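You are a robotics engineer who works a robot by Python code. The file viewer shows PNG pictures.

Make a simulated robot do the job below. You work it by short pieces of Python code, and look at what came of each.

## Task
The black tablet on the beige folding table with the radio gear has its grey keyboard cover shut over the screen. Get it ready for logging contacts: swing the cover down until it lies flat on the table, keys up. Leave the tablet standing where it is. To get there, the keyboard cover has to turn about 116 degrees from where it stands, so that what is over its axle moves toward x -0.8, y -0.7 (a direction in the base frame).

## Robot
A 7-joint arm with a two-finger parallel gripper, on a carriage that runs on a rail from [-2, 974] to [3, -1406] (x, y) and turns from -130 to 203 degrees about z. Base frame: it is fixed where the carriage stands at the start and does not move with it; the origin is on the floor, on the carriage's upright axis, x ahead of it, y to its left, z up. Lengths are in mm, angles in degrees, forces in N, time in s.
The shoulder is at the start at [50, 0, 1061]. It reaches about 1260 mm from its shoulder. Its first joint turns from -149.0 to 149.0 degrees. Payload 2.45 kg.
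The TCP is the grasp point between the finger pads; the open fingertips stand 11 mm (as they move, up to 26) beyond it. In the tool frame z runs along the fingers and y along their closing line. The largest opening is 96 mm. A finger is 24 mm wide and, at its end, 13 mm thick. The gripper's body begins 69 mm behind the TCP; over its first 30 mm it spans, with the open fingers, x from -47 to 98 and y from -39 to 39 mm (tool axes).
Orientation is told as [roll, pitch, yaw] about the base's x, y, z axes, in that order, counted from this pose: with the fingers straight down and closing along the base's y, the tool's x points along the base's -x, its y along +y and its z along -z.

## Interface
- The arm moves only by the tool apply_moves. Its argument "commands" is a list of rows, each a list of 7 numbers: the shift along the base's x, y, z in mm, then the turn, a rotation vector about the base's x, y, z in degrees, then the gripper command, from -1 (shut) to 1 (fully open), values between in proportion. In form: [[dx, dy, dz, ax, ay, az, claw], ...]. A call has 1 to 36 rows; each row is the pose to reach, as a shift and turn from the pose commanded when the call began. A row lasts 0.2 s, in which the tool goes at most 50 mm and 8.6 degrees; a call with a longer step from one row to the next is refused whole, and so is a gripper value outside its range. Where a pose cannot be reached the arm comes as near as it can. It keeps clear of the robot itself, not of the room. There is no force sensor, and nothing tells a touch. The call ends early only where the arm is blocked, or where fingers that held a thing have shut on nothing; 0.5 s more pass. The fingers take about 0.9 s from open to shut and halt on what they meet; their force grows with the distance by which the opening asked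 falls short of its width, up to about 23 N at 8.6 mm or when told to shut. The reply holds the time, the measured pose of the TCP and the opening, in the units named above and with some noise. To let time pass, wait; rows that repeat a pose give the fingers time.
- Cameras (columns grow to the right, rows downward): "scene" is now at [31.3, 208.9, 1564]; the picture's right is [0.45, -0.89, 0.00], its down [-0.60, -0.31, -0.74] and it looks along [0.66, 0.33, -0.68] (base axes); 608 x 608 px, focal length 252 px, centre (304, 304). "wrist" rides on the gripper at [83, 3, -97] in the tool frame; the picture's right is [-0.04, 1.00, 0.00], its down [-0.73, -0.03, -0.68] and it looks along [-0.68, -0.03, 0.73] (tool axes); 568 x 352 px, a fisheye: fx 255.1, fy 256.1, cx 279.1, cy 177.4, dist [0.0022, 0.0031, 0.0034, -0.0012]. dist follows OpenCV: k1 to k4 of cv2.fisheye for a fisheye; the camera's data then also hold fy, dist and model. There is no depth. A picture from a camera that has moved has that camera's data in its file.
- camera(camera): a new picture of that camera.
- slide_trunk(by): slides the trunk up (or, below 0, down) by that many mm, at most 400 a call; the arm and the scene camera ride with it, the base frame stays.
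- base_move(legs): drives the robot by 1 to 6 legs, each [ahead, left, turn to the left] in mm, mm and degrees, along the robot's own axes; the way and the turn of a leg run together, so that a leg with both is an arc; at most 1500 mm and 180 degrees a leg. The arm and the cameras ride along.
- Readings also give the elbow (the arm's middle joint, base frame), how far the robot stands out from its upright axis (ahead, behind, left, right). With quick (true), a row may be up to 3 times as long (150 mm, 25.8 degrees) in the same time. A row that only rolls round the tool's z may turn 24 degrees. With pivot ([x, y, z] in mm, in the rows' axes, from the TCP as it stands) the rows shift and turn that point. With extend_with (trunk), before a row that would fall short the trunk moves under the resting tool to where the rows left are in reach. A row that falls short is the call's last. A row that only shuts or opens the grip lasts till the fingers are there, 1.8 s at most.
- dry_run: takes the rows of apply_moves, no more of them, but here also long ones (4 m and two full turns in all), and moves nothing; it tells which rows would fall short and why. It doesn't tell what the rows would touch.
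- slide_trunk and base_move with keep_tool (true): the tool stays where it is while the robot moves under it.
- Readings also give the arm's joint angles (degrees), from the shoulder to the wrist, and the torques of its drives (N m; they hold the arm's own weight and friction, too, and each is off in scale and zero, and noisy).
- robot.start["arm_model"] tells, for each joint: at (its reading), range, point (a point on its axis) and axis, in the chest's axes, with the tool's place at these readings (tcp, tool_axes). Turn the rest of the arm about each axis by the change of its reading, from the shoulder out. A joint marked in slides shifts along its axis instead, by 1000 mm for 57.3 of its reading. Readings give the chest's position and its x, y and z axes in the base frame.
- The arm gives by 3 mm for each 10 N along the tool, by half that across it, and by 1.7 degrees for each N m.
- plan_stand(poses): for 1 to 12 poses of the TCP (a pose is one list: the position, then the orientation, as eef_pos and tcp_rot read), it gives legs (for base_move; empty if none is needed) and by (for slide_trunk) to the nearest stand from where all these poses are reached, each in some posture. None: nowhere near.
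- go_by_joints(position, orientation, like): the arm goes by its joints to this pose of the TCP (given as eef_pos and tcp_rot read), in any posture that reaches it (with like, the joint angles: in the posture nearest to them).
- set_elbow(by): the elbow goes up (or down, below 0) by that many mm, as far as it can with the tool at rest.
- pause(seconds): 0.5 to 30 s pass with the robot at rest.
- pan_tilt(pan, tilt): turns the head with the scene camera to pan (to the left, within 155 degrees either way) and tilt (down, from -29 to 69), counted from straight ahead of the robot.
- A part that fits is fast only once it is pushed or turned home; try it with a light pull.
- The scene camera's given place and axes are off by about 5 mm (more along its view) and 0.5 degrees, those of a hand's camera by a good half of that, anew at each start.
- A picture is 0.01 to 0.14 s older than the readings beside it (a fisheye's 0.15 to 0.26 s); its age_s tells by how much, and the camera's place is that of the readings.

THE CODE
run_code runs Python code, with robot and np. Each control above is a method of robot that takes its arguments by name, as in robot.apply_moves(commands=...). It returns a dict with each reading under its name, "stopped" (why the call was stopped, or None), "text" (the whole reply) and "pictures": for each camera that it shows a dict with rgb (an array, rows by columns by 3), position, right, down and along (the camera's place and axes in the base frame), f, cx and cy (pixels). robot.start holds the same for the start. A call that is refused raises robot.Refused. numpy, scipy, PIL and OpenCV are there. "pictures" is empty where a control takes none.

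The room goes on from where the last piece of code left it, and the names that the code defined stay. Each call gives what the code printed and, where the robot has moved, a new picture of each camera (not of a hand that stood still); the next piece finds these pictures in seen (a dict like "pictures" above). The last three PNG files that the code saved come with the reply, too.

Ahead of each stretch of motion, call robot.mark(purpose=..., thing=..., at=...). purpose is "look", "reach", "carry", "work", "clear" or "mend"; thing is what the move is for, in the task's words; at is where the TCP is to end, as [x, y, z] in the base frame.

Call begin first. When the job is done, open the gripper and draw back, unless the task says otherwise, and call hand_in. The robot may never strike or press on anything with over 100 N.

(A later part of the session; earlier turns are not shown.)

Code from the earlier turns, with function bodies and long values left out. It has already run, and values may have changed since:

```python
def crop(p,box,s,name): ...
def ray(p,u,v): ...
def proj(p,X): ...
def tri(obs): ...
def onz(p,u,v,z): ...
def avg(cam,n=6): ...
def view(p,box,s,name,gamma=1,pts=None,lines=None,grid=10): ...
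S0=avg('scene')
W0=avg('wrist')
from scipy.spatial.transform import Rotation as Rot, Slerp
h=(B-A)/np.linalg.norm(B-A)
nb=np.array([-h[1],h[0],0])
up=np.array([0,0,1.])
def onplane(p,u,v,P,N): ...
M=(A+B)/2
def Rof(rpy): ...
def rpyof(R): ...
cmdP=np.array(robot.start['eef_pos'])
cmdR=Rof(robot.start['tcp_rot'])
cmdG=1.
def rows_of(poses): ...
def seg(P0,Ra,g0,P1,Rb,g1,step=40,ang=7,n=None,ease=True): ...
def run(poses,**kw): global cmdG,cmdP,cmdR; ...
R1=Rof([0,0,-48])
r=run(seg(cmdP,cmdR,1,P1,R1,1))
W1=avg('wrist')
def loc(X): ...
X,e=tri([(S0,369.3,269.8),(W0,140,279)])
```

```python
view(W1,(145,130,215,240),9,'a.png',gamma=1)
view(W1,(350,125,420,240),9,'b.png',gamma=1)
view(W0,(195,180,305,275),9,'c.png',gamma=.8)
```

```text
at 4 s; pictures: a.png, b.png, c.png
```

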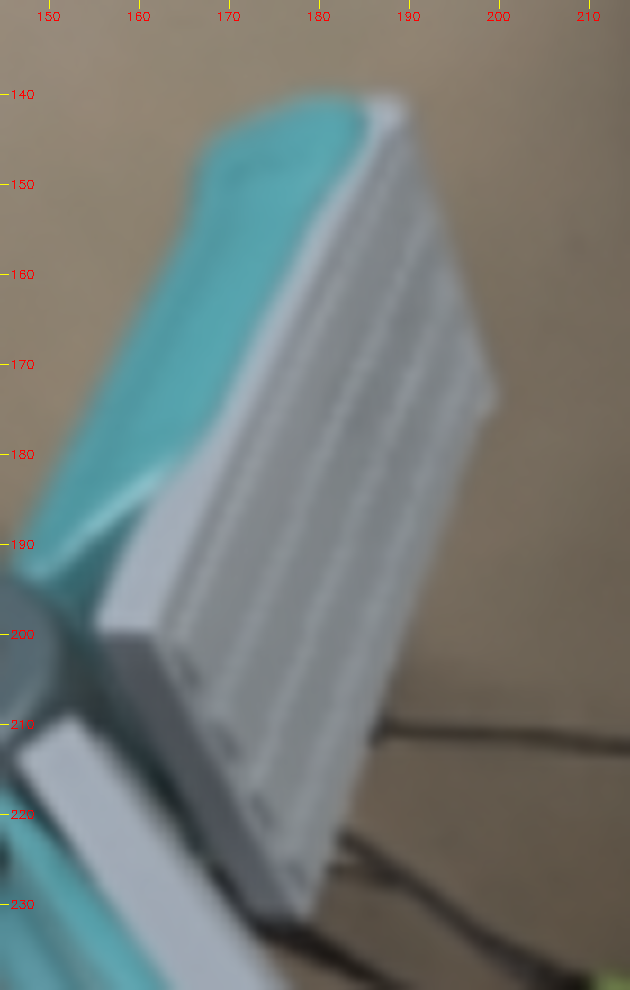

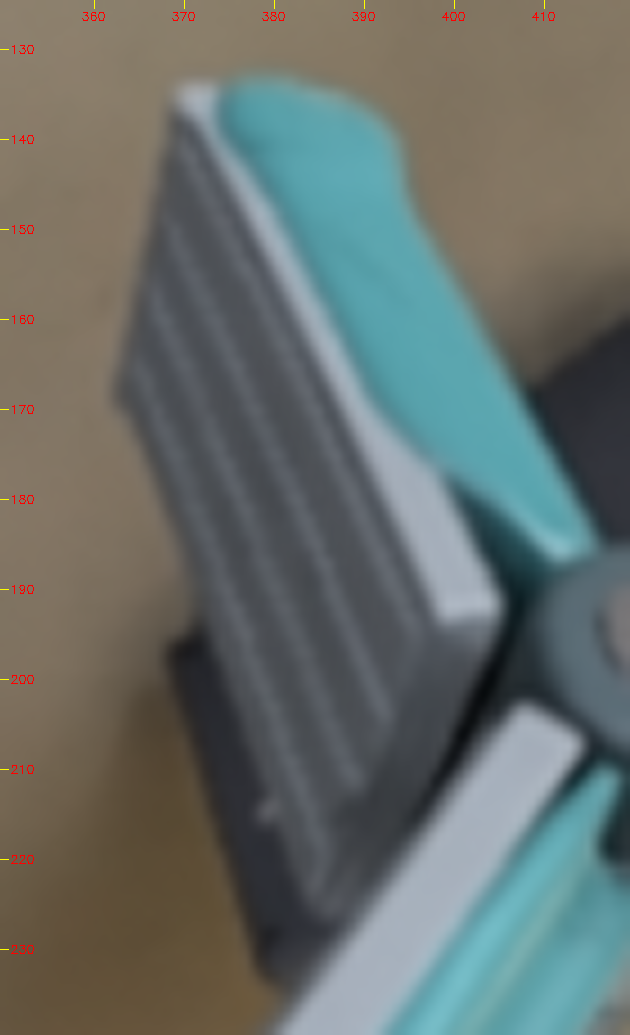

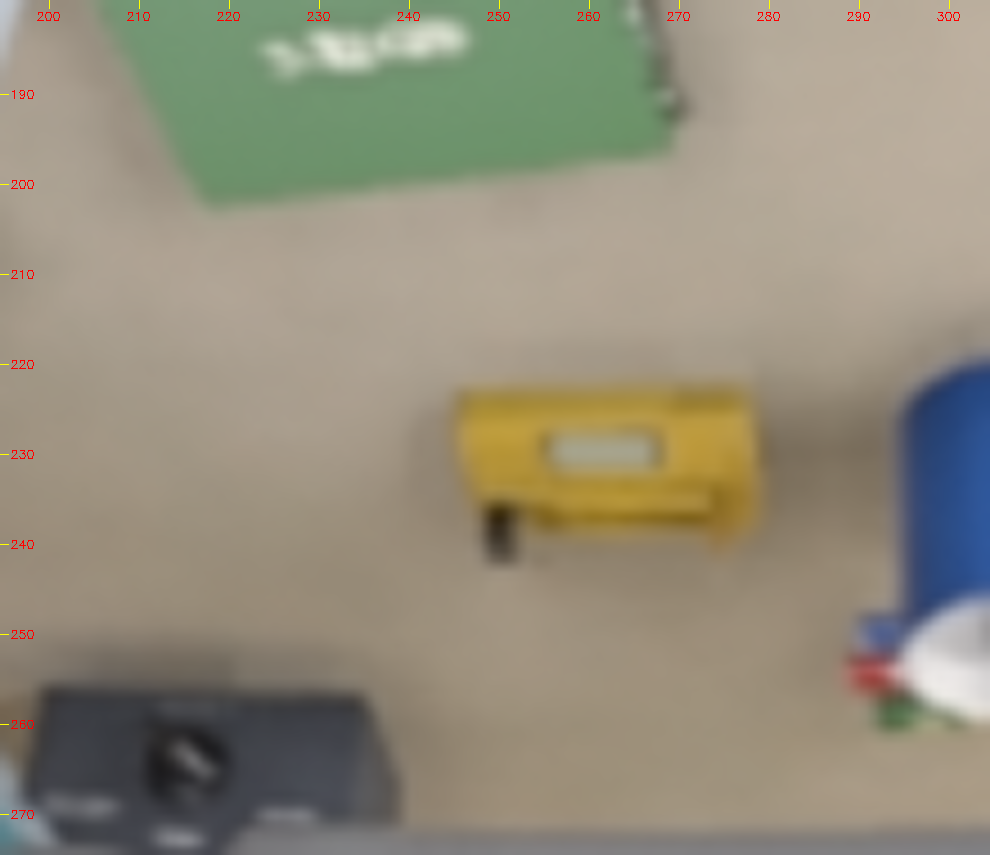

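```python
from scipy.optimize import least_squares
def corr(p,x):
    q=dict(p);C=np.c_[p['right'],p['down'],p['along']]
    U,_,Vt=np.linalg.svd(C);C=U@Vt
    q['position']=np.array(p['position'])+C@x[:3]
    C=C@Rot.from_rotvec(x[3:],degrees=True).as_matrix()
    q['right'],q['down'],q['along']=C.T;return q
def pose_avg(n=8):
    rs=[robot.camera(camera='wrist') for _ in range(n)]
    if 'eef_pos' not in rs[0]: return None
    return np.mean([a['eef_pos'] for a in rs],0),Rof(np.mean([a['tcp_rot'] for a in rs],0))
T1=pose_avg() or (np.array(r['eef_pos']),Rof(r['tcp_rot']));print(T1)
V={'S0':S0,'W0':W0,'W1':W1}
LM={'pb_btn':{'S0':(355,360),'W0':(83.8,157.4),'W1':(97.6,140)},
'pb_disp':{'S0':(355.7,365.4),'W0':(78.4,151.6),'W1':(88.7,138)},
'pb_txt':{'S0':(367.7,364),'W0':(74.2,159.8),'W1':(95.8,157)},
'ydisp':{'S0':(285.9,281.1),'W0':(261.5,229.7),'W1':(427.2,44.3)},
'yknob':{'S0':(295.3,277.7),'W0':(250.1,238.8),'W1':(423.2,78.5)},
'nbFR':{'S0':(293.7,301.9),'W0':(217.2,202.6),'W1':(311.7,33.8)},
'nbFL':{'S0':(265,296),'W0':(269.5,196.5)},
'cloth':{'S0':(241,294),'W0':(317,184)},
'pen':{'S0':(248.5,304),'W0':(285.7,169.5)},
'plug':{'S0':(388.8,304),'W0':(114,237.4),'W1':(217.3,242.1)},
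'w1':{'S0':(305,216.6),'W1':(562.7,207.8)},
'w2':{'S0':(315.7,218.7),'W1':(540.4,225.1)},
'w3':{'S0':(326.2,220.8),'W1':(516.7,242)},
'swtxt':{'S0':(325.7,262.3),'W0':(226.5,270.1)},
'swtxt2':{'S0':(341.8,266.4),'W0':(203.5,269)},
'tabTL':{'S0':(311.7,281),'W1':(277.5,135.5)},
'covTL':{'S0':(315.8,278.3),'W1':(269,162)},
'tabBL':{'S0':(315.3,317.4),'W1':(226.5,81.8)},
'hingeL':{'S0':(322.5,317.3),'W1':(219.8,102)},
'kick':{'S0':(311.3,307.5),'W1':(279,80)},
'covTR':{'S0':(369.3,270),'W0':(140,278.5)},
}
tips=[((12,-47.9,11),(189.6,140)),((-12,-47.9,11),(200.3,174)),((12,47.9,11),(369,134)),((-12,47.9,11),(362,168))]
def solve(verbose=True):
    names=list(LM);vs=list(V)
    X0=np.array([tri([(V[k],*o) for k,o in LM[n].items()])[0] for n in names])
    nv=len(vs)
    def cams(x):return {k:corr(V[k],(x[:6] if k[0]=='S' else x[6:12])+x[12+6*i:18+6*i]) for i,k in enumerate(vs)}
    def res(x):
        C=cams(x);X=x[12+6*nv:].reshape(-1,3);o=[]
        for i,n in enumerate(names):
            sg=1.0 if n[:3] in('tab','cov','hin') else .4
            for k,ob in LM[n].items():o+=list((proj(C[k],X[i])[0]-ob)/sg)
        Wt=corr(W1,x[6:12])
        for t,ob in tips:o+=list((proj(Wt,T1[0]+T1[1]@np.array(t))[0]-ob)/np.array([.8,1.5]))
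        o+=list(x[:12]/np.array([4,4,7,.4,.4,.4,2.5,2.5,3.5,.3,.3,.3]))
        o+=list(x[12:12+6*nv]/np.tile([.5,.5,.5,.1,.1,.1],nv))
        return np.array(o)
    s=least_squares(res,np.r_[np.zeros(12+6*nv),X0.ravel()],loss='soft_l1')
    C=cams(s.x);X=s.x[12+6*nv:].reshape(-1,3)
    sd=np.sqrt(np.diag(np.linalg.inv(s.jac.T@s.jac)))[12+6*nv:].reshape(-1,3)
    print(s.cost,s.x[:12])
    for i,n in enumerate(names):print(n,loc(X[i]),sd[i],[np.round(proj(C[k],X[i])[0]-ob,1).tolist() for k,ob in LM[n].items()])
    Wt=corr(W1,s.x[6:12])
    print([(proj(Wt,T1[0]+T1[1]@np.array(t))[0]-ob, proj(W1,T1[0]+T1[1]@np.array(t))[0]-ob) for t,ob in tips])
    return s.x[:6],s.x[6:12],C,dict(zip(names,X))
xs,xw,C,XX=solve()
```

```text
(array([784.1, 599.1, 999. ]), array([[-0.67,  0.74, -0.  ],
       [ 0.74,  0.67,  0.  ],
       [ 0.  , -0.  , -1.  ]]))
10.506079285487228 [-0.8   4.5   2.39 -0.08  0.57  0.4  -0.67 -1.52 -3.1   0.01 -0.25 -0.21]
pb_btn [ -56.3  -260.22  765.64] [1.78 2.05 2.31] [[-0.2, 0.1], [-0.0, 0.0], [0.0, 0.1]]
pb_disp [ -62.73 -282.15  764.77] [1.81 2.06 2.35] [[-0.1, 0.1], [0.1, 0.1], [-0.0, 0.0]]
pb_txt [ -17.33 -288.19  765.19] [1.92 2.22 2.43] [[-0.0, -0.0], [-0.1, 0.0], [0.1, -0.0]]
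ydisp [-195.33  295.08  755.51] [2.44 1.84 3.35] [[0.3, -0.2], [0.2, 0.1], [-0.1, -0.1]]
yknob [-145.34  292.53  768.31] [2.79 1.73 3.55] [[0.3, -0.0], [0.1, 0.1], [-0.0, -0.1]]
nbFR [-194.39  126.1   753.48] [1.54 1.28 2.71] [[0.5, 0.3], [-0.0, 0.2], [0.0, -0.1]]
nbFL [-320.63  207.05  755.04] [3.76 1.69 4.12] [[0.0, -0.2], [-0.0, -0.1]]
cloth [-432.67  269.32  741.97] [4.57 2.09 5.37] [[0.0, -0.2], [-0.0, -0.1]]
pen [-406.57  178.36  740.64] [3.79 1.64 5.  ] [[-0.1, 1.0], [0.0, 0.2]]
plug [186.2  -58.78 812.23] [2.5  3.03 2.41] [[-0.3, 0.0], [-0.4, -0.2], [0.2, 0.1]]
w1 [ 15.79 684.14 912.99] [16.02  5.92  5.81] [[0.0, 0.0], [0.0, 0.0]]
w2 [ 72.2  648.76 909.02] [13.71  4.23  5.13] [[-0.1, -0.1], [-0.0, -0.0]]
w3 [122.67 600.9  909.76] [11.31  3.18  4.44] [[0.0, 0.1], [0.0, 0.0]]
swtxt [ 33.62 335.77 805.08] [5.04 2.52 3.73] [[-0.0, -0.1], [-0.0, -0.1]]
swtxt2 [104.17 279.6  802.41] [4.88 2.65 3.6 ] [[0.0, -0.1], [-0.0, -0.1]]
tabTL [-127.08   80.78  896.99] [2.68 3.11 5.74] [[-0.6, 0.5], [0.0, 0.1]]
covTL [-110.35   72.5   915.35] [2.47 3.1  4.52] [[-0.2, 0.2], [0.0, 0.1]]
tabBL [-127.96    5.28  750.78] [2.02 2.8  5.55] [[-0.2, 0.1], [0.0, 0.1]]
hingeL [-98.67  -8.   756.55] [2.1  3.08 5.26] [[-0.1, 0.1], [0.0, 0.0]]
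kick [-122.97   80.9   741.71] [1.64 1.56 3.21] [[-0.0, 0.0], [0.0, 0.0]]
covTR [135.23  68.15 923.17] [7.12 4.31 5.68] [[0.0, -1.3], [-0.1, -0.7]]
[(array([ 0.2 , -0.04]), array([-4.07, -3.39])), (array([-0.23, -0.93]), array([-4.02, -3.36])), (array([0.06, 0.13]), array([-0.52, -4.12])), (array([-0.09,  0.45]), array([-0.67, -2.73]))]
at 4 s; pictures: none, as the robot has not moved
```

```python
def W(hh,n,z):return np.array([M[0],M[1],0])+hh*h+n*nb+z*up
G=lambda w:2*w/96-1
P2=W(-75,70,970)
robot.mark(purpose="reach",thing="keyboard cover",at=P2.tolist())
r=run(seg(cmdP,cmdR,1,P2,R1,G(28),n=6))
T2=(np.array(r['eef_pos']),Rof(r['tcp_rot']))
S2=avg('scene');W2=avg('wrist')
view(W2,(200,0,340,200),6,'a.png',gamma=.6)
view(W2,(40,60,240,270),5,'b.png',gamma=.7)
view(W2,(380,0,568,250),5,'c.png',gamma=.7)
```

```text
clock: 5.5
eef_pos: [841.0, 515.6, 971.2]
tcp_rot: [-0.1, 0.3, -47.8]
opening: 27.6
joint angles: [-33.0, 97.6, 15.4, 12.8, 0.2, -97.8, 80.8]
joint torques: [0.25, 34.09, 3.99, 4.82, -0.14, 0.06, -0.18]
elbow: [758.0, 462.4, 1177.1]
joints allow a turn about the tool's z of: [90.0, -250.0]
trunk travel left (down, up): [-566.0, 144.0]
robot x, y, heading: [-1.2, -0.0, 0.0]
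stands out: [893.0, 219.0, 1184.0, 1616.0]
chest position: [0.3, -0.0, 1060.8]
chest axes: [[1.0, 0.0, 0.0], [0.0, 1.0, 0.0], [0.0, 0.0, 1.0]]
head pan, tilt: [27.0, 42.7]
at 6 s; pictures: scene, wrist, a.png, b.png, c.png
```

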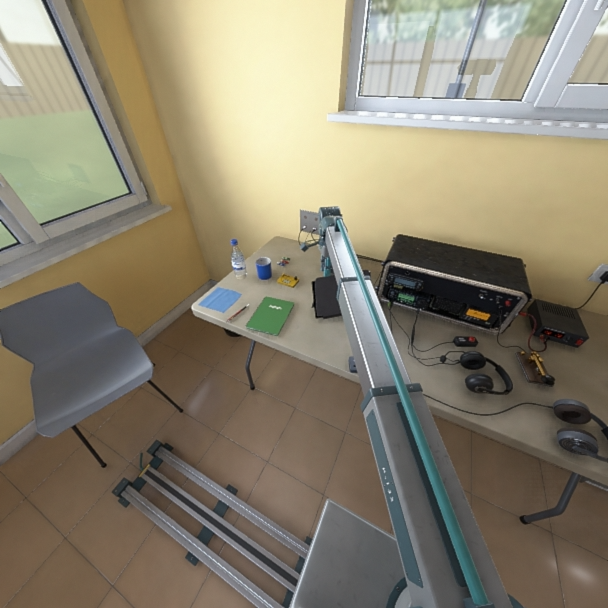

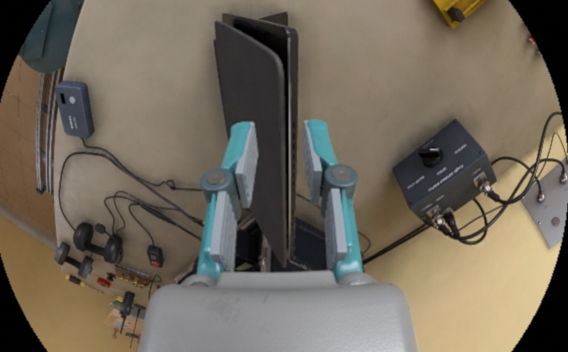

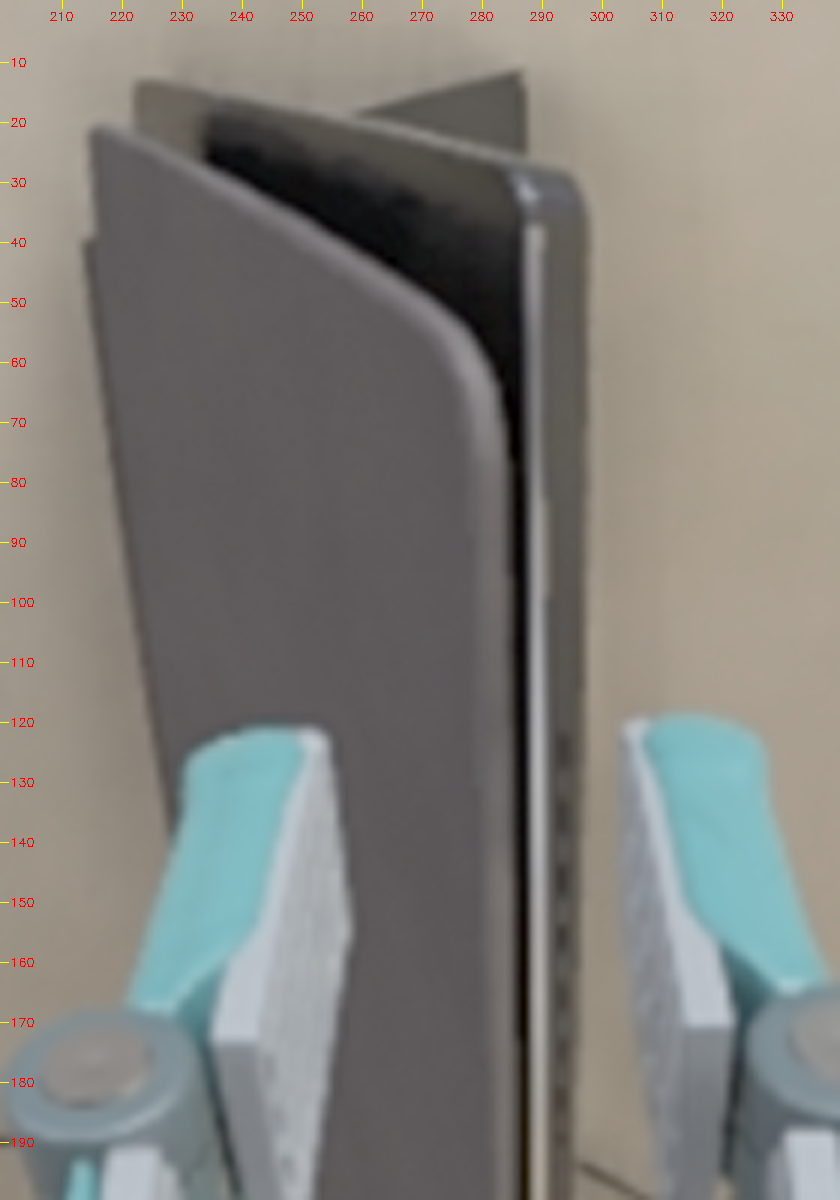

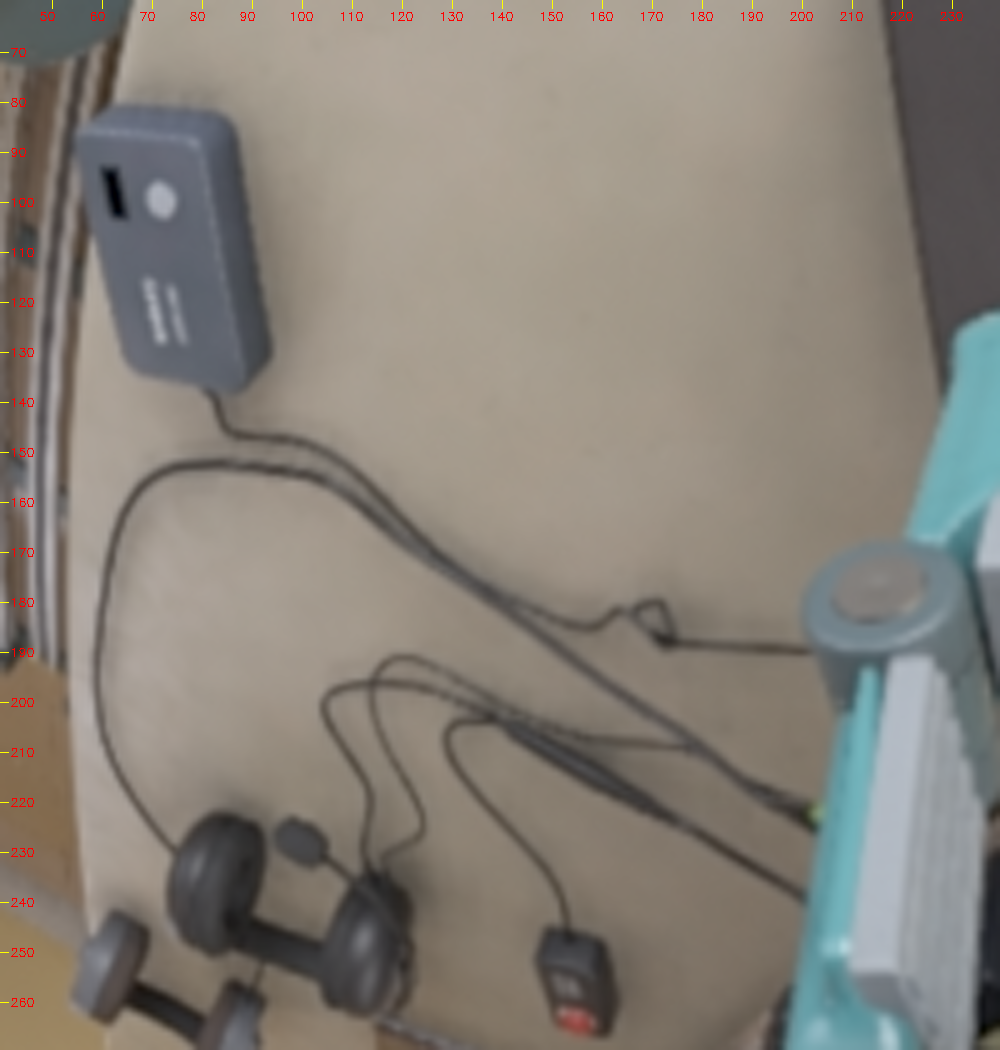

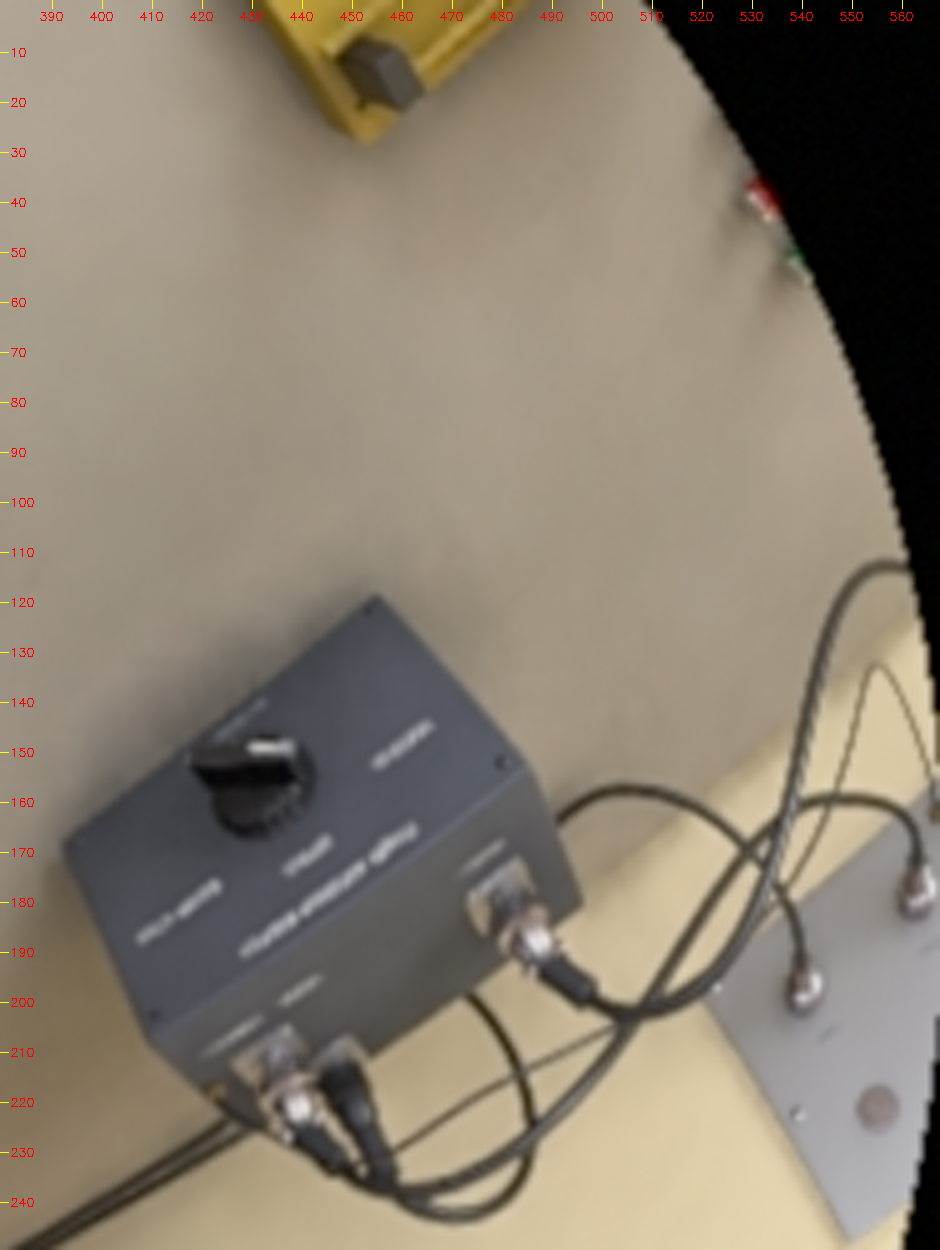

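```python
V['W2']=W2
LM['pb_btn']['W2']=(71.7,99.5);LM['pb_disp']['W2']=(62.3,98);LM['pb_txt']['W2']=(70.6,122)
LM['yknob']['W2']=(455.6,14.2);LM['w3']['W2']=(555,221.3);LM['swtxt']['W2']=(460,148.5);LM['swtxt2']['W2']=(415.3,182)
LM['kick']['W2']=(286.7,10.8);LM['tabBL']['W2']=(222,12.6);LM['hingeL']['W2']=(213.5,39.5)
LM['covBL']={'W1':(220.5,91.3),'W2':(214.5,20.7),'S0':(316.8,315.5)}
LM['covTL']={'W1':(269,162),'W2':(279,60),'S0':(315.8,278.3)}
LM['tabTL']={'W1':(274,137.7),'W2':(286.6,30.6)}
LM['tabTLb']={'W1':(281,137.5),'W2':(295.7,30)}
LM['swscrew']={'W1':(423,160.3),'W2':(453.8,121.2)}
LM['swscrew2']={'W1':(438.7,190.3),'W2':(480,151.8)}
LM['swcorner']={'W1':(423.6,156.8),'W2':(455,118),'W0':(235,256.4),'S0':(321,269.3)}
LM['wscrew']={'W1':(490.4,218.5),'W2':(523,196.8),'S0':(330,236)}
LM['wscrew2']={'W1':(502.5,242),'W2':(539,222),'S0':(331,225)}
LM['loop']={'W2':(170.3,184),'W0':(104.2,207.7),'S0':(386.3,327.8)}
xs,xw,C,XX=solve()
# edges in W2 / W1
for nm,z,pts in [('cov back',917,[(284.5,80),(285,120),(285.5,190)]),('cov front',919,[(278.5,80),(279.5,120),(281,190)]),('tab front',900,[(286.5,50),(287.5,120),(287.7,190)]),('tab back',897,[(297.6,50),(297,120),(295.5,190)])]:
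    print(nm,[loc(onz(C['W2'],*q,z)) for q in pts])
# fingertip z
for q,x in [((254.3,121.2),12),((258.3,155),-12),((303.4,119.5),12),((302.5,153),-12)]:
    X=onplane(C['W2'],*q,T2[0]+T2[1][:,0]*x,T2[1][:,0]);print(T2[1].T@(X-T2[0]))
```

```text
27.849507510551057 [-0.1   1.51  4.55 -0.15  0.42  0.57 -0.18 -1.88 -3.06 -0.14 -0.45 -0.08]
pb_btn [ -59.58 -260.2   769.34] [1.69 1.9  2.34] [[-0.1, 0.2], [0.0, 0.1], [0.0, 0.1], [-0.0, -0.0]]
pb_disp [ -66.2  -281.94  768.57] [1.72 1.92 2.39] [[-0.0, 0.2], [0.1, 0.1], [-0.1, -0.0], [0.0, 0.0]]
pb_txt [ -20.57 -288.08  768.73] [1.8  2.06 2.45] [[0.1, 0.0], [-0.0, 0.1], [0.2, 0.0], [-0.1, -0.1]]
ydisp [-197.87  290.07  761.46] [2.41 1.7  3.09] [[0.4, -0.2], [0.0, -0.0], [-0.0, -0.1]]
yknob [-149.37  286.38  775.07] [2.1  1.71 2.65] [[0.2, -0.1], [-0.1, -0.0], [-0.2, -0.3], [0.3, 0.1]]
nbFR [-196.8   123.94  758.38] [1.69 1.38 2.68] [[0.6, 0.2], [0.1, 0.2], [-0.0, -0.1]]
nbFL [-322.61  203.44  761.  ] [3.66 1.6  4.  ] [[0.0, -0.2], [-0.0, -0.1]]
cloth [-433.88  264.49  749.04] [4.4  1.92 5.12] [[0.0, -0.2], [-0.0, -0.1]]
pen [-407.99  175.07  746.94] [3.64 1.54 4.78] [[-0.1, 1.0], [0.0, 0.2]]
plug [181.66 -60.18 815.61] [2.38 2.71 2.55] [[-0.1, -0.1], [-0.1, -0.4], [0.1, 0.2]]
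w1 [ 14.79 683.07 912.35] [14.95  5.66  5.51] [[0.2, 0.2], [0.1, 0.0]]
w2 [ 70.   645.51 909.26] [11.84  3.97  4.71] [[0.0, 0.1], [0.0, 0.0]]
w3 [117.51 594.23 912.17] [8.97 3.21 3.84] [[-0.1, 0.2], [0.3, 0.3], [-0.2, -0.1]]
swtxt [ 30.49 331.01 810.59] [4.16 1.97 3.6 ] [[0.2, -0.4], [-0.0, -0.1], [-0.0, -0.1]]
swtxt2 [ 98.48 274.11 808.39] [4.25 2.08 3.59] [[-0.0, -0.3], [0.0, -0.2], [-0.0, 0.0]]
tabTL [-129.87   76.32  902.47] [1.42 1.42 3.17] [[0.0, 0.0], [-0.0, -0.0]]
covTL [-114.79   71.21  919.11] [1.44 1.52 2.86] [[-0.3, -0.0], [0.2, 0.1], [-0.7, 0.1]]
tabBL [-131.86    4.23  756.29] [1.73 2.05 4.68] [[-0.3, -0.1], [-0.3, -0.2], [0.2, 0.2]]
hingeL [-100.65   -9.55  759.16] [1.76 2.41 4.85] [[0.2, 0.3], [-0.1, 0.4], [0.1, -0.3]]
kick [-127.25   79.17  748.14] [1.62 1.46 3.26] [[-0.2, -0.3], [-0.1, -0.3], [0.0, 0.3]]
covTR [130.03  64.77 927.4 ] [6.99 4.19 5.71] [[0.0, -1.5], [-0.1, -0.8]]
covBL [-125.1    -1.7   773.57] [1.67 2.12 4.62] [[-0.1, -0.3], [0.0, 0.2], [0.2, -0.4]]
tabTLb [-130.16   82.25  902.71] [1.47 1.4  3.16] [[-0.6, -0.1], [0.4, 0.0]]
swscrew [ 14.31 344.2  760.19] [6.76 2.13 6.53] [[-0.4, -0.3], [0.3, 0.2]]
swscrew2 [ 11.14 339.13 842.94] [4.8  1.89 3.81] [[0.1, 0.1], [-0.1, -0.1]]
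swcorner [ 11.11 348.23 754.41] [3.62 2.   3.56] [[0.1, -0.1], [-0.1, 0.0], [0.1, 0.4], [-0.0, 0.1]]
wscrew [141.12 576.49 822.25] [9.14 3.08 4.92] [[0.1, 0.1], [-0.1, -0.1], [-0.1, -0.1]]
wscrew2 [142.16 577.1  891.06] [8.9  3.   4.04] [[0.2, 0.1], [-0.2, -0.0], [-0.2, 0.1]]
loop [ 138.88 -139.09  757.87] [2.09 2.66 2.62] [[0.1, 0.1], [-0.3, -0.0], [-0.3, 0.1]]
[(array([0.12, 0.2 ]), array([-4.07, -3.39])), (array([-0.12, -0.79]), array([-4.02, -3.36])), (array([ 0.07, -0.12]), array([-0.52, -4.12])), (array([0.04, 0.22]), array([-0.67, -2.73]))]
cov back [array([-100.91,   73.96,  917.  ]), array([-71.71,  73.45, 917.  ]), array([ -4.  ,  72.17, 917.  ])]
cov front [array([-101.81,   70.28,  919.  ]), array([-72.99,  69.76, 919.  ]), array([ -6.17,  68.42, 919.  ])]
tab front [array([-116.09,   75.91,  900.  ]), array([-61.83,  75.26, 900.  ]), array([ 13.47,  74.02, 900.  ])]
tab back [array([-115.17,   83.34,  897.  ]), array([-59.9 ,  82.61, 897.  ]), array([ 16.8 ,  81.54, 897.  ])]
[ 12.   -14.77  27.59]
[-12.   -14.74  27.14]
[12.   12.93 27.51]
[-12.    12.67  27.73]
at 6 s; pictures: none, as the robot has not moved
```

```python
# refined frame
Oc=W(-70,0,0)
yaw=-49.0
h=np.array([np.cos(np.radians(yaw)),np.sin(np.radians(yaw)),0]);nb=np.array([-h[1],h[0],0]);M=Oc+70*h
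Rb=lambda b:Rot.from_rotvec(h*b,degrees=True).as_matrix()@Rof([0,0,yaw])
print(Rb(45)[:,2],loc(cmdP),loc(T2[0]))
HH=-60
P3=W(HH,69,938)
robot.mark(purpose="reach",thing="keyboard cover",at=P3.tolist())
r=run(seg(cmdP,cmdR,cmdG,P3,Rb(0),G(24),n=4))
T3=(np.array(r['eef_pos']),Rof(r['tcp_rot']));print(loc(T3[0]))
W3=avg('wrist');W3c=corr(W3,xw)
view(W3c,(210,0,350,210),5,'a.png',gamma=.6,pts=[XX[k] for k in('tabTL','tabTLb','covTL','covBL','tabBL','kick','hingeL')])
view(W3c,(240,30,330,170),8,'b.png',gamma=.6)
```

```text
[ 0.53  0.46 -0.71] [-76.08  69.91 970.  ] [-76.1   71.03 971.2 ]
clock: 6.8
eef_pos: [849.7, 502.7, 937.3]
tcp_rot: [-0.1, 0.2, -48.7]
opening: 24.6
joint angles: [-32.0, 95.6, 15.3, 12.7, 0.1, -95.8, 80.8]
joint torques: [0.61, 33.65, 3.65, 4.45, -0.09, -0.04, -0.23]
elbow: [767.2, 448.4, 1141.9]
joints allow a turn about the tool's z of: [90.0, -250.0]
trunk travel left (down, up): [-566.0, 144.0]
robot x, y, heading: [-1.2, -0.0, 0.0]
stands out: [902.0, 218.0, 1184.0, 1616.0]
chest position: [0.3, -0.0, 1060.8]
chest axes: [[1.0, 0.0, 0.0], [0.0, 1.0, 0.0], [0.0, 0.0, 1.0]]
head pan, tilt: [27.0, 42.7]
[-60.66  69.14 937.3 ]
at 7 s; pictures: scene, wrist, a.png, b.png
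```

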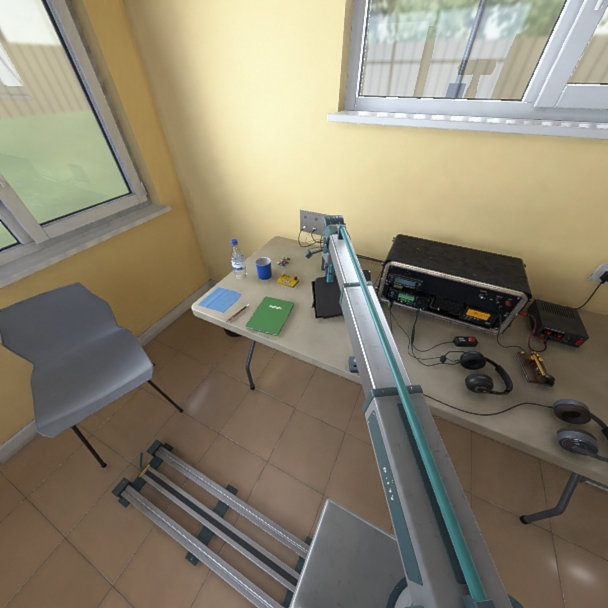

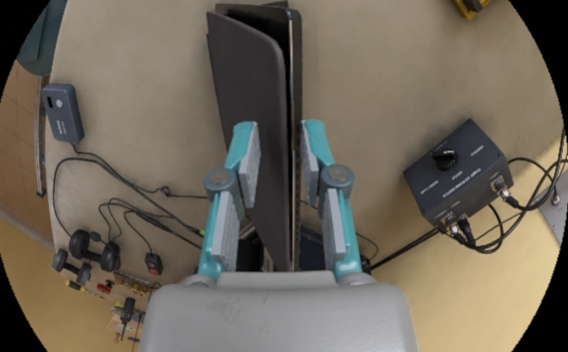

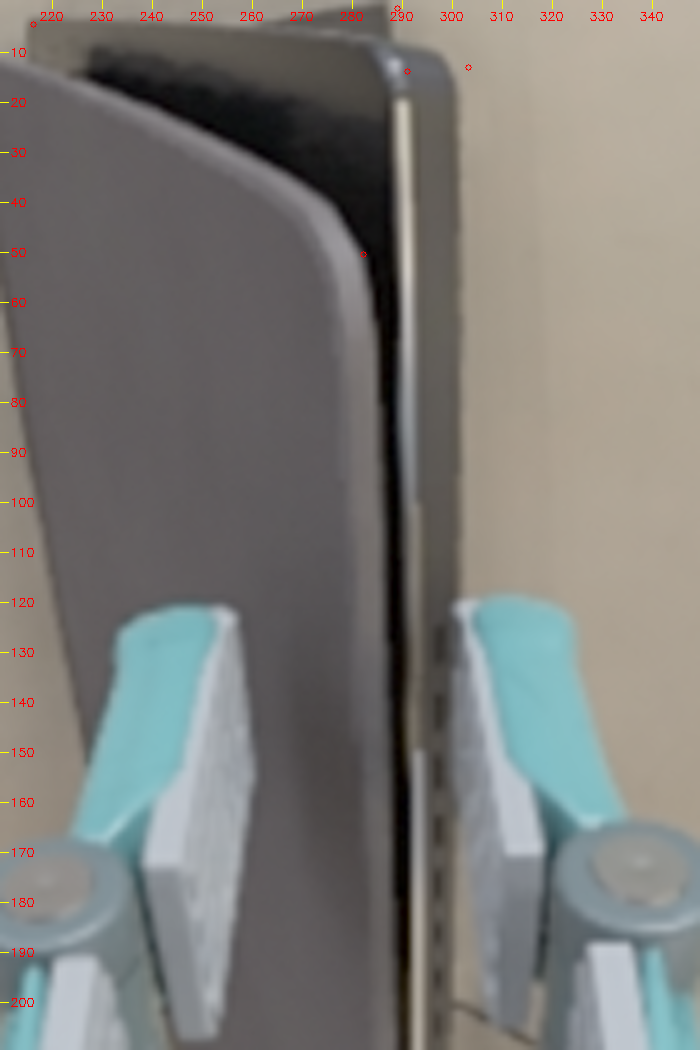

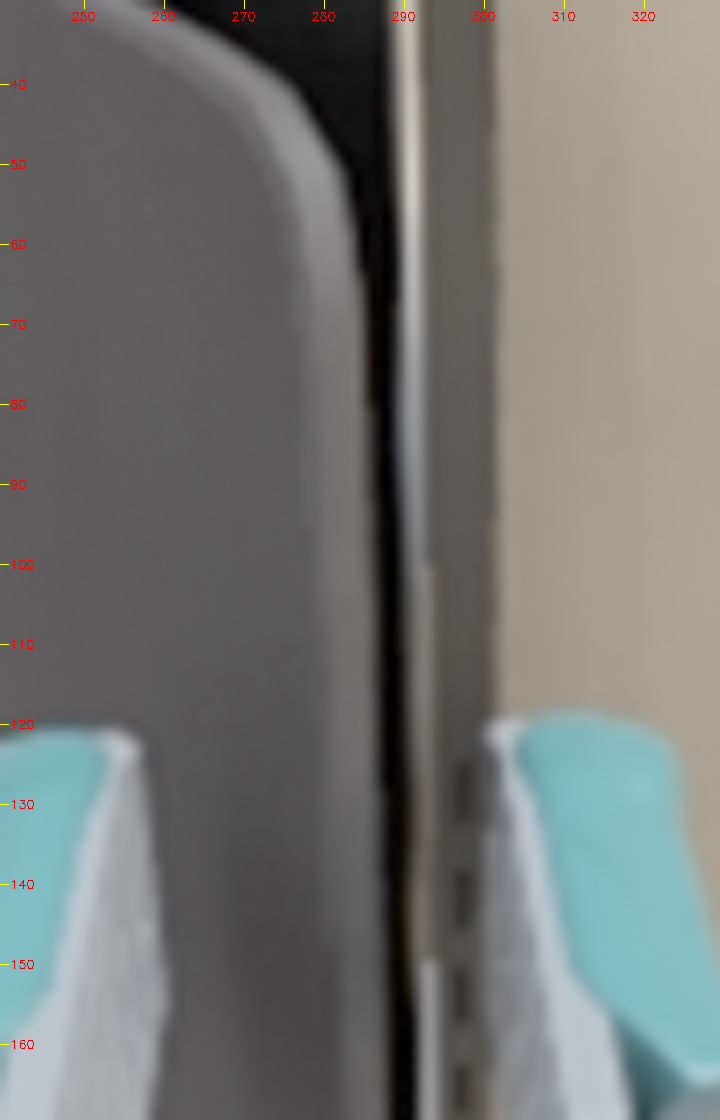

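```python
view(W3,(195,0,315,70),9,'a.png',gamma=.6)
view(W3,(30,70,190,210),6,'b.png',gamma=.7)
view(W3,(395,100,568,250),6,'c.png',gamma=.7)
```

```text
at 7 s; pictures: a.png, b.png, c.png
```

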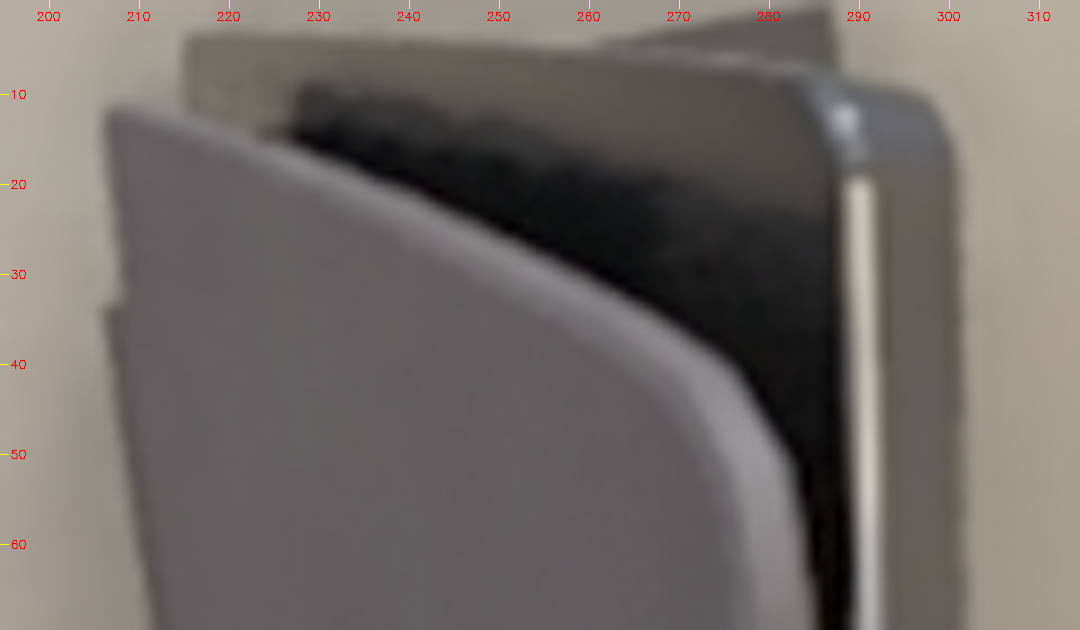

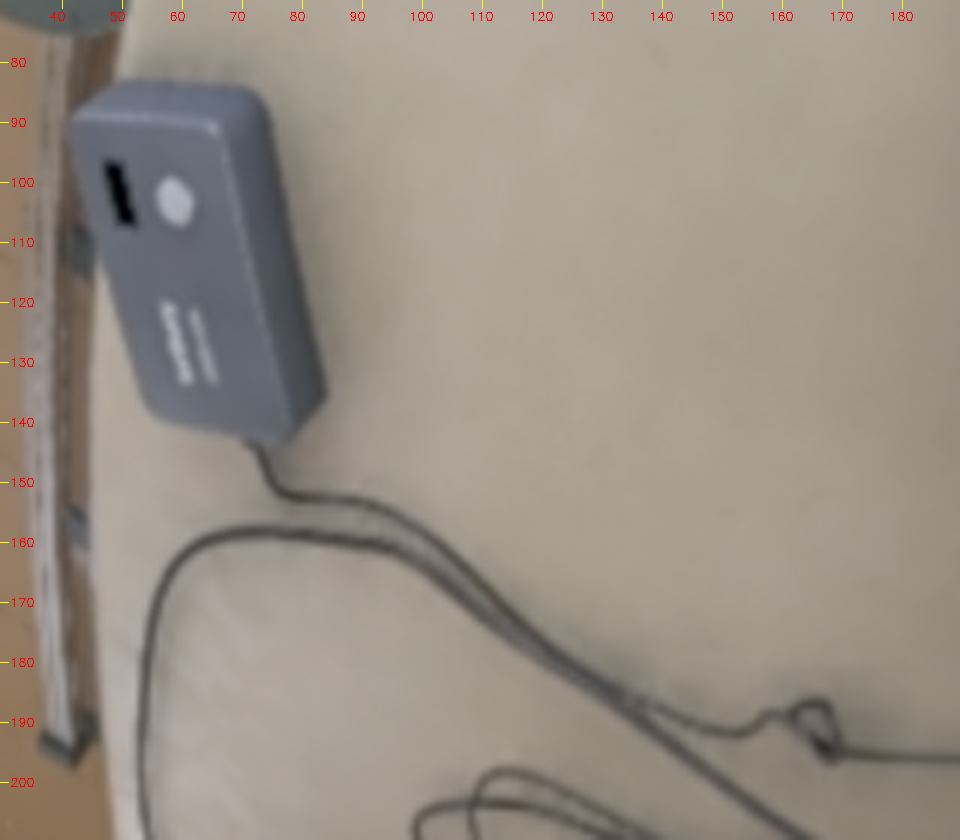

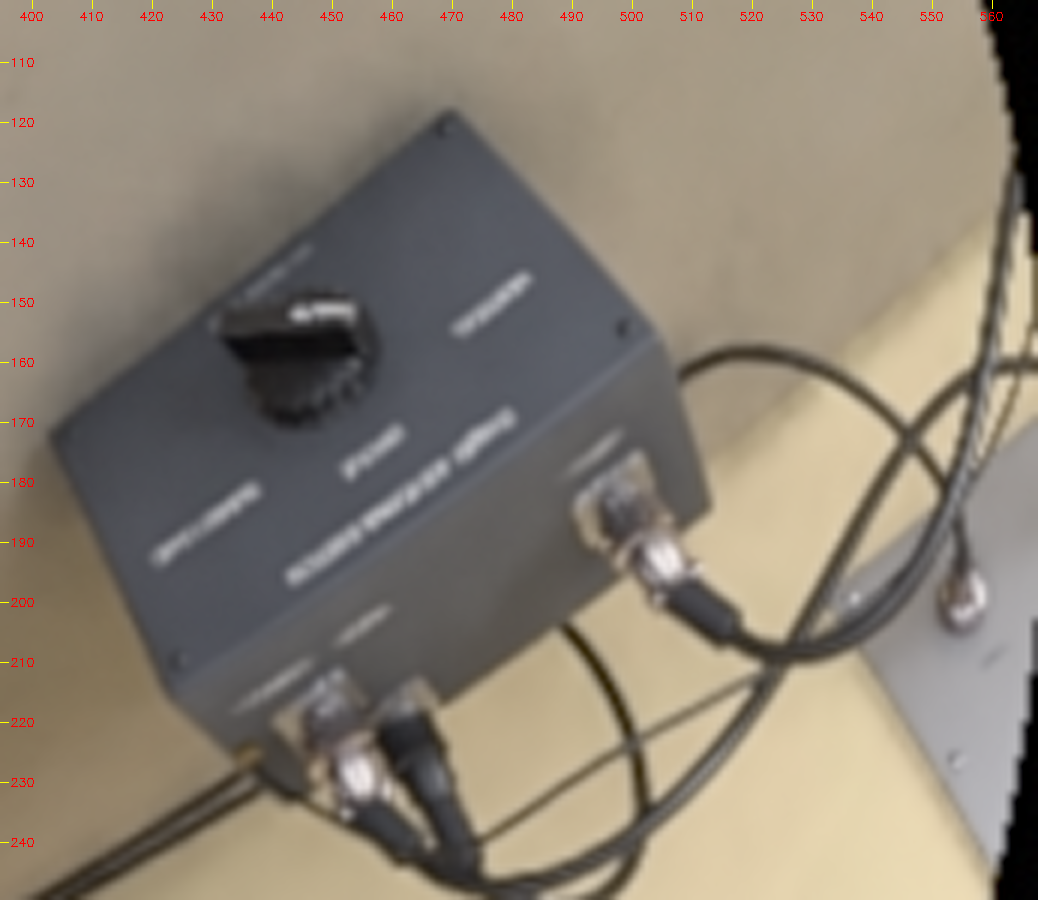

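```python
V['W3']=W3
for k,q in dict(pb_btn=(58.8,103),pb_disp=(49.5,102),pb_txt=(59,126.8),loop=(166,191),swtxt=(476.5,150.3),swtxt2=(429,187),swscrew=(468.7,121),swscrew2=(498.8,154.2),swcorner=(470,117.3),wscrew=(537.3,199.2),wscrew2=(554,226.2),kick=(287,0),tabBL=(215,3),covBL=(206,11.2),hingeL=(206,33.5),covTL=(278.5,48.5),tabTL=(288.2,12.4),tabTLb=(299.3,11.5)).items():LM[k]['W3']=q
LM['bev']={'W1':(275.2,144.2),'W2':(288.8,37),'W3':(290,19.2)}
xs,xw,C,XX=solve()
for nm,z,pts in [('cov back',920,[(285,70),(287,130),(288,190)]),('cov front',922,[(278,70),(281,130),(283,190)])]:
    print(nm,[loc(onz(C['W3'],*q,z)) for q in pts])
for q,x in [((256.8,121.2),12),((261,155),-12),((300.3,119.8),12),((299.8,153),-12)]:
    X=onplane(C['W3'],*q,T3[0]+T3[1][:,0]*x,T3[1][:,0]);print(loc(X))
```

```text
36.5877125802562 [ 0.5   2.36  3.44 -0.22  0.41  0.67 -0.11 -1.48 -3.02  0.03 -0.48 -0.03]
pb_btn [ -55.52 -261.37  766.78] [1.26 1.46 1.79] [[-0.1, 0.2], [0.0, 0.1], [0.1, 0.0], [0.0, -0.1], [-0.1, 0.1]]
pb_disp [ -61.62 -283.34  765.99] [1.3  1.48 1.84] [[0.0, 0.1], [0.1, 0.1], [0.0, 0.0], [0.1, 0.1], [-0.1, -0.1]]
pb_txt [ -15.98 -288.73  766.02] [1.34 1.58 1.87] [[0.1, 0.0], [-0.0, 0.1], [0.2, -0.0], [-0.1, -0.2], [-0.1, 0.1]]
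ydisp [-202.35  287.98  758.68] [2.07 1.38 2.71] [[0.3, -0.2], [0.1, -0.0], [-0.0, -0.1]]
yknob [-153.53  285.12  772.08] [1.68 1.36 2.18] [[0.2, -0.1], [-0.1, 0.0], [-0.2, -0.3], [0.3, 0.1]]
nbFR [-198.82  121.31  755.89] [1.35 1.07 2.27] [[0.5, 0.2], [0.1, 0.2], [-0.0, -0.1]]
nbFL [-325.85  199.45  758.49] [3.54 1.4  3.73] [[0.0, -0.2], [-0.0, -0.1]]
cloth [-438.25  259.03  746.65] [4.28 1.76 4.86] [[0.0, -0.2], [-0.0, -0.1]]
pen [-411.02  169.76  744.68] [3.56 1.38 4.55] [[-0.1, 1.0], [0.0, 0.2]]
plug [183.34 -57.39 812.29] [1.85 2.3  2.04] [[-0.2, -0.0], [-0.1, -0.4], [0.1, 0.2]]
w1 [  5.39 685.21 909.33] [14.3   5.26  5.17] [[0.1, 0.1], [0.1, 0.0]]
w2 [ 61.44 648.63 905.96] [11.47  3.56  4.38] [[0.0, 0.0], [0.0, 0.0]]
w3 [110.32 598.43 908.49] [8.35 2.72 3.41] [[-0.0, 0.1], [0.2, 0.3], [-0.2, -0.1]]
swtxt [ 26.65 332.79 806.53] [3.63 1.48 3.03] [[0.3, -0.3], [-0.0, -0.1], [-0.1, -0.2], [0.1, 0.1]]
swtxt2 [ 95.19 276.48 804.83] [3.82 1.51 3.08] [[-0.0, -0.2], [0.0, -0.1], [0.1, -0.0], [-0.1, 0.0]]
tabTL [-130.11   74.8   899.69] [0.89 0.87 2.64] [[0.2, 0.0], [0.3, 0.1], [-0.4, -0.1]]
covTL [-114.58   69.67  916.1 ] [0.93 1.01 2.53] [[-0.3, -0.0], [0.1, 0.4], [-0.5, 0.3], [0.0, -0.2]]
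tabBL [-132.04    2.27  754.08] [1.27 1.51 4.1 ] [[-0.4, -0.2], [-0.3, -0.2], [0.1, 0.1], [0.1, 0.1]]
hingeL [-99.92 -11.36 756.08] [1.27 1.96 4.62] [[0.3, 0.4], [-0.2, 0.6], [0.0, -0.1], [0.2, -0.4]]
kick [-128.34   77.32  745.31] [1.14 1.01 2.54] [[-0.2, -0.2], [-0.2, -0.2], [-0.1, 0.3], [0.2, -0.0]]
covTR [130.22  67.35 924.2 ] [6.85 3.98 5.55] [[0.0, -1.5], [-0.1, -0.8]]
covBL [-125.4    -3.45  771.93] [1.24 1.63 4.2 ] [[-0.2, -0.3], [-0.1, -0.2], [0.1, -0.5], [0.2, 0.3]]
tabTLb [-130.51   80.57  899.92] [0.92 0.84 2.63] [[-0.5, -0.1], [0.4, 0.1], [-0.0, -0.1]]
swscrew [ 11.35 347.44 753.83] [6.29 1.79 6.01] [[-0.5, -0.6], [0.1, 0.3], [0.2, 0.0]]
swscrew2 [  7.39 340.95 839.08] [3.63 1.42 2.81] [[0.1, 0.1], [-0.2, -0.1], [0.1, 0.1]]
swcorner [  6.27 349.38 751.1 ] [2.96 1.53 2.89] [[0.1, -0.1], [-0.1, 0.0], [0.1, 0.4], [-0.0, 0.1], [-0.1, 0.0]]
wscrew [133.37 580.27 818.54] [7.76 2.55 4.02] [[0.1, 0.1], [-0.0, -0.1], [-0.1, -0.1], [-0.1, 0.0]]
wscrew2 [135.31 581.5  887.37] [7.29 2.45 3.21] [[0.2, 0.2], [-0.2, 0.1], [-0.1, 0.1], [0.0, -0.2]]
loop [ 141.6  -136.85  754.14] [1.44 2.23 2.04] [[0.3, -0.0], [-0.2, -0.1], [-0.4, 0.2], [-0.2, 0.1]]
bev [-127.17   75.71  906.  ] [0.78 0.74 1.74] [[-0.0, 0.0], [-0.2, -0.1], [0.2, 0.1]]
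[(array([0.11, 0.28]), array([-4.07, -3.39])), (array([-0.13, -0.66]), array([-4.02, -3.36])), (array([ 0.01, -0.23]), array([-0.52, -4.12])), (array([0.06, 0.19]), array([-0.67, -2.73]))]
cov back [array([-104.72,   72.33,  920.  ]), array([-71.01,  72.4 , 920.  ]), array([-25.42,  72.07, 920.  ])]
cov front [array([-105.51,   69.11,  922.  ]), array([-72.37,  69.24, 922.  ]), array([-27.56,  68.87, 922.  ])]
[-72.67  55.64 912.27]
[-48.67  55.98 912.27]
[-72.8   79.97 912.45]
[-48.8   79.91 911.47]
at 7 s; pictures: none, as the robot has not moved
```

```python
n0,z0,RR=-9.,751.5,186.
cv=lambda a:np.array([-np.sin(np.radians(a)),np.cos(np.radians(a))])
def pose(phi,beta,d,w):
    E=np.array([n0,z0])+RR*cv(phi)
    Q=E-(d/2)/np.cos(np.radians(phi-beta))*cv(phi)
    T=Q+(26-d/2)*cv(beta)
    return (W(HH,T[0],T[1]),Rb(beta),G(w))
st1=[pose(*a) for a in[(-25,0,8.5,18),(-24,0,10,14),(-22.5,0,12,14),(-20.5,0,14,14),(-18,0,16,14),(-15,0,18,14),(-11.5,0,19,14),(-8,0,20,14)]]
rest=[pose(f,np.interp(f,[-8,0,35,55,90],[0,2,33,42,42]),20,20) for f in np.arange(-2,91,6)]
print([loc(p[0]) for p in st1])
print(robot.dry_run(commands=rows_of(st1+rest))['text'])
robot.mark(purpose="work",thing="keyboard cover",at=st1[-1][0].tolist())
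r=run(st1)
T4=(np.array(r['eef_pos']),Rof(r['tcp_rot']));print(loc(T4[0]))
W4=avg('wrist');W4c=corr(W4,xw)
view(W4c,(220,0,420,210),5,'a.png',gamma=.6,pts=[XX[k] for k in('tabTL','tabTLb','bev','covBL','tabBL','kick','hingeL')])
```

```text
[array([-60.  ,  67.63, 937.57]), array([-60.  ,  64.43, 937.42]), array([-60.  ,  59.69, 937.34]), array([-60.  ,  53.52, 937.72]), array([-60.  ,  45.88, 938.4 ]), array([-60.  ,  36.73, 939.16]), array([-60.  ,  26.15, 940.77]), array([-60.  ,  15.48, 941.69])]
every row is in reach
clock: 8.8
eef_pos: [811.0, 466.2, 943.2]
tcp_rot: [-0.1, 0.2, -48.7]
opening: 13.5
joint angles: [-31.5, 96.3, 13.9, 11.3, 0.1, -96.4, 80.2]
joint torques: [-0.07, 32.3, 3.5, 3.81, -0.09, -0.17, -0.14]
elbow: [731.0, 415.0, 1147.4]
joints allow a turn about the tool's z of: [90.0, -250.0]
trunk travel left (down, up): [-566.0, 144.0]
robot x, y, heading: [-1.2, -0.0, 0.0]
stands out: [863.0, 218.0, 1184.0, 1616.0]
chest position: [0.3, -0.0, 1060.8]
chest axes: [[1.0, 0.0, 0.0], [0.0, 1.0, 0.0], [0.0, 0.0, 1.0]]
head pan, tilt: [27.0, 42.7]
[-58.5   15.98 943.2 ]
at 9 s; pictures: scene, wrist, a.png
```

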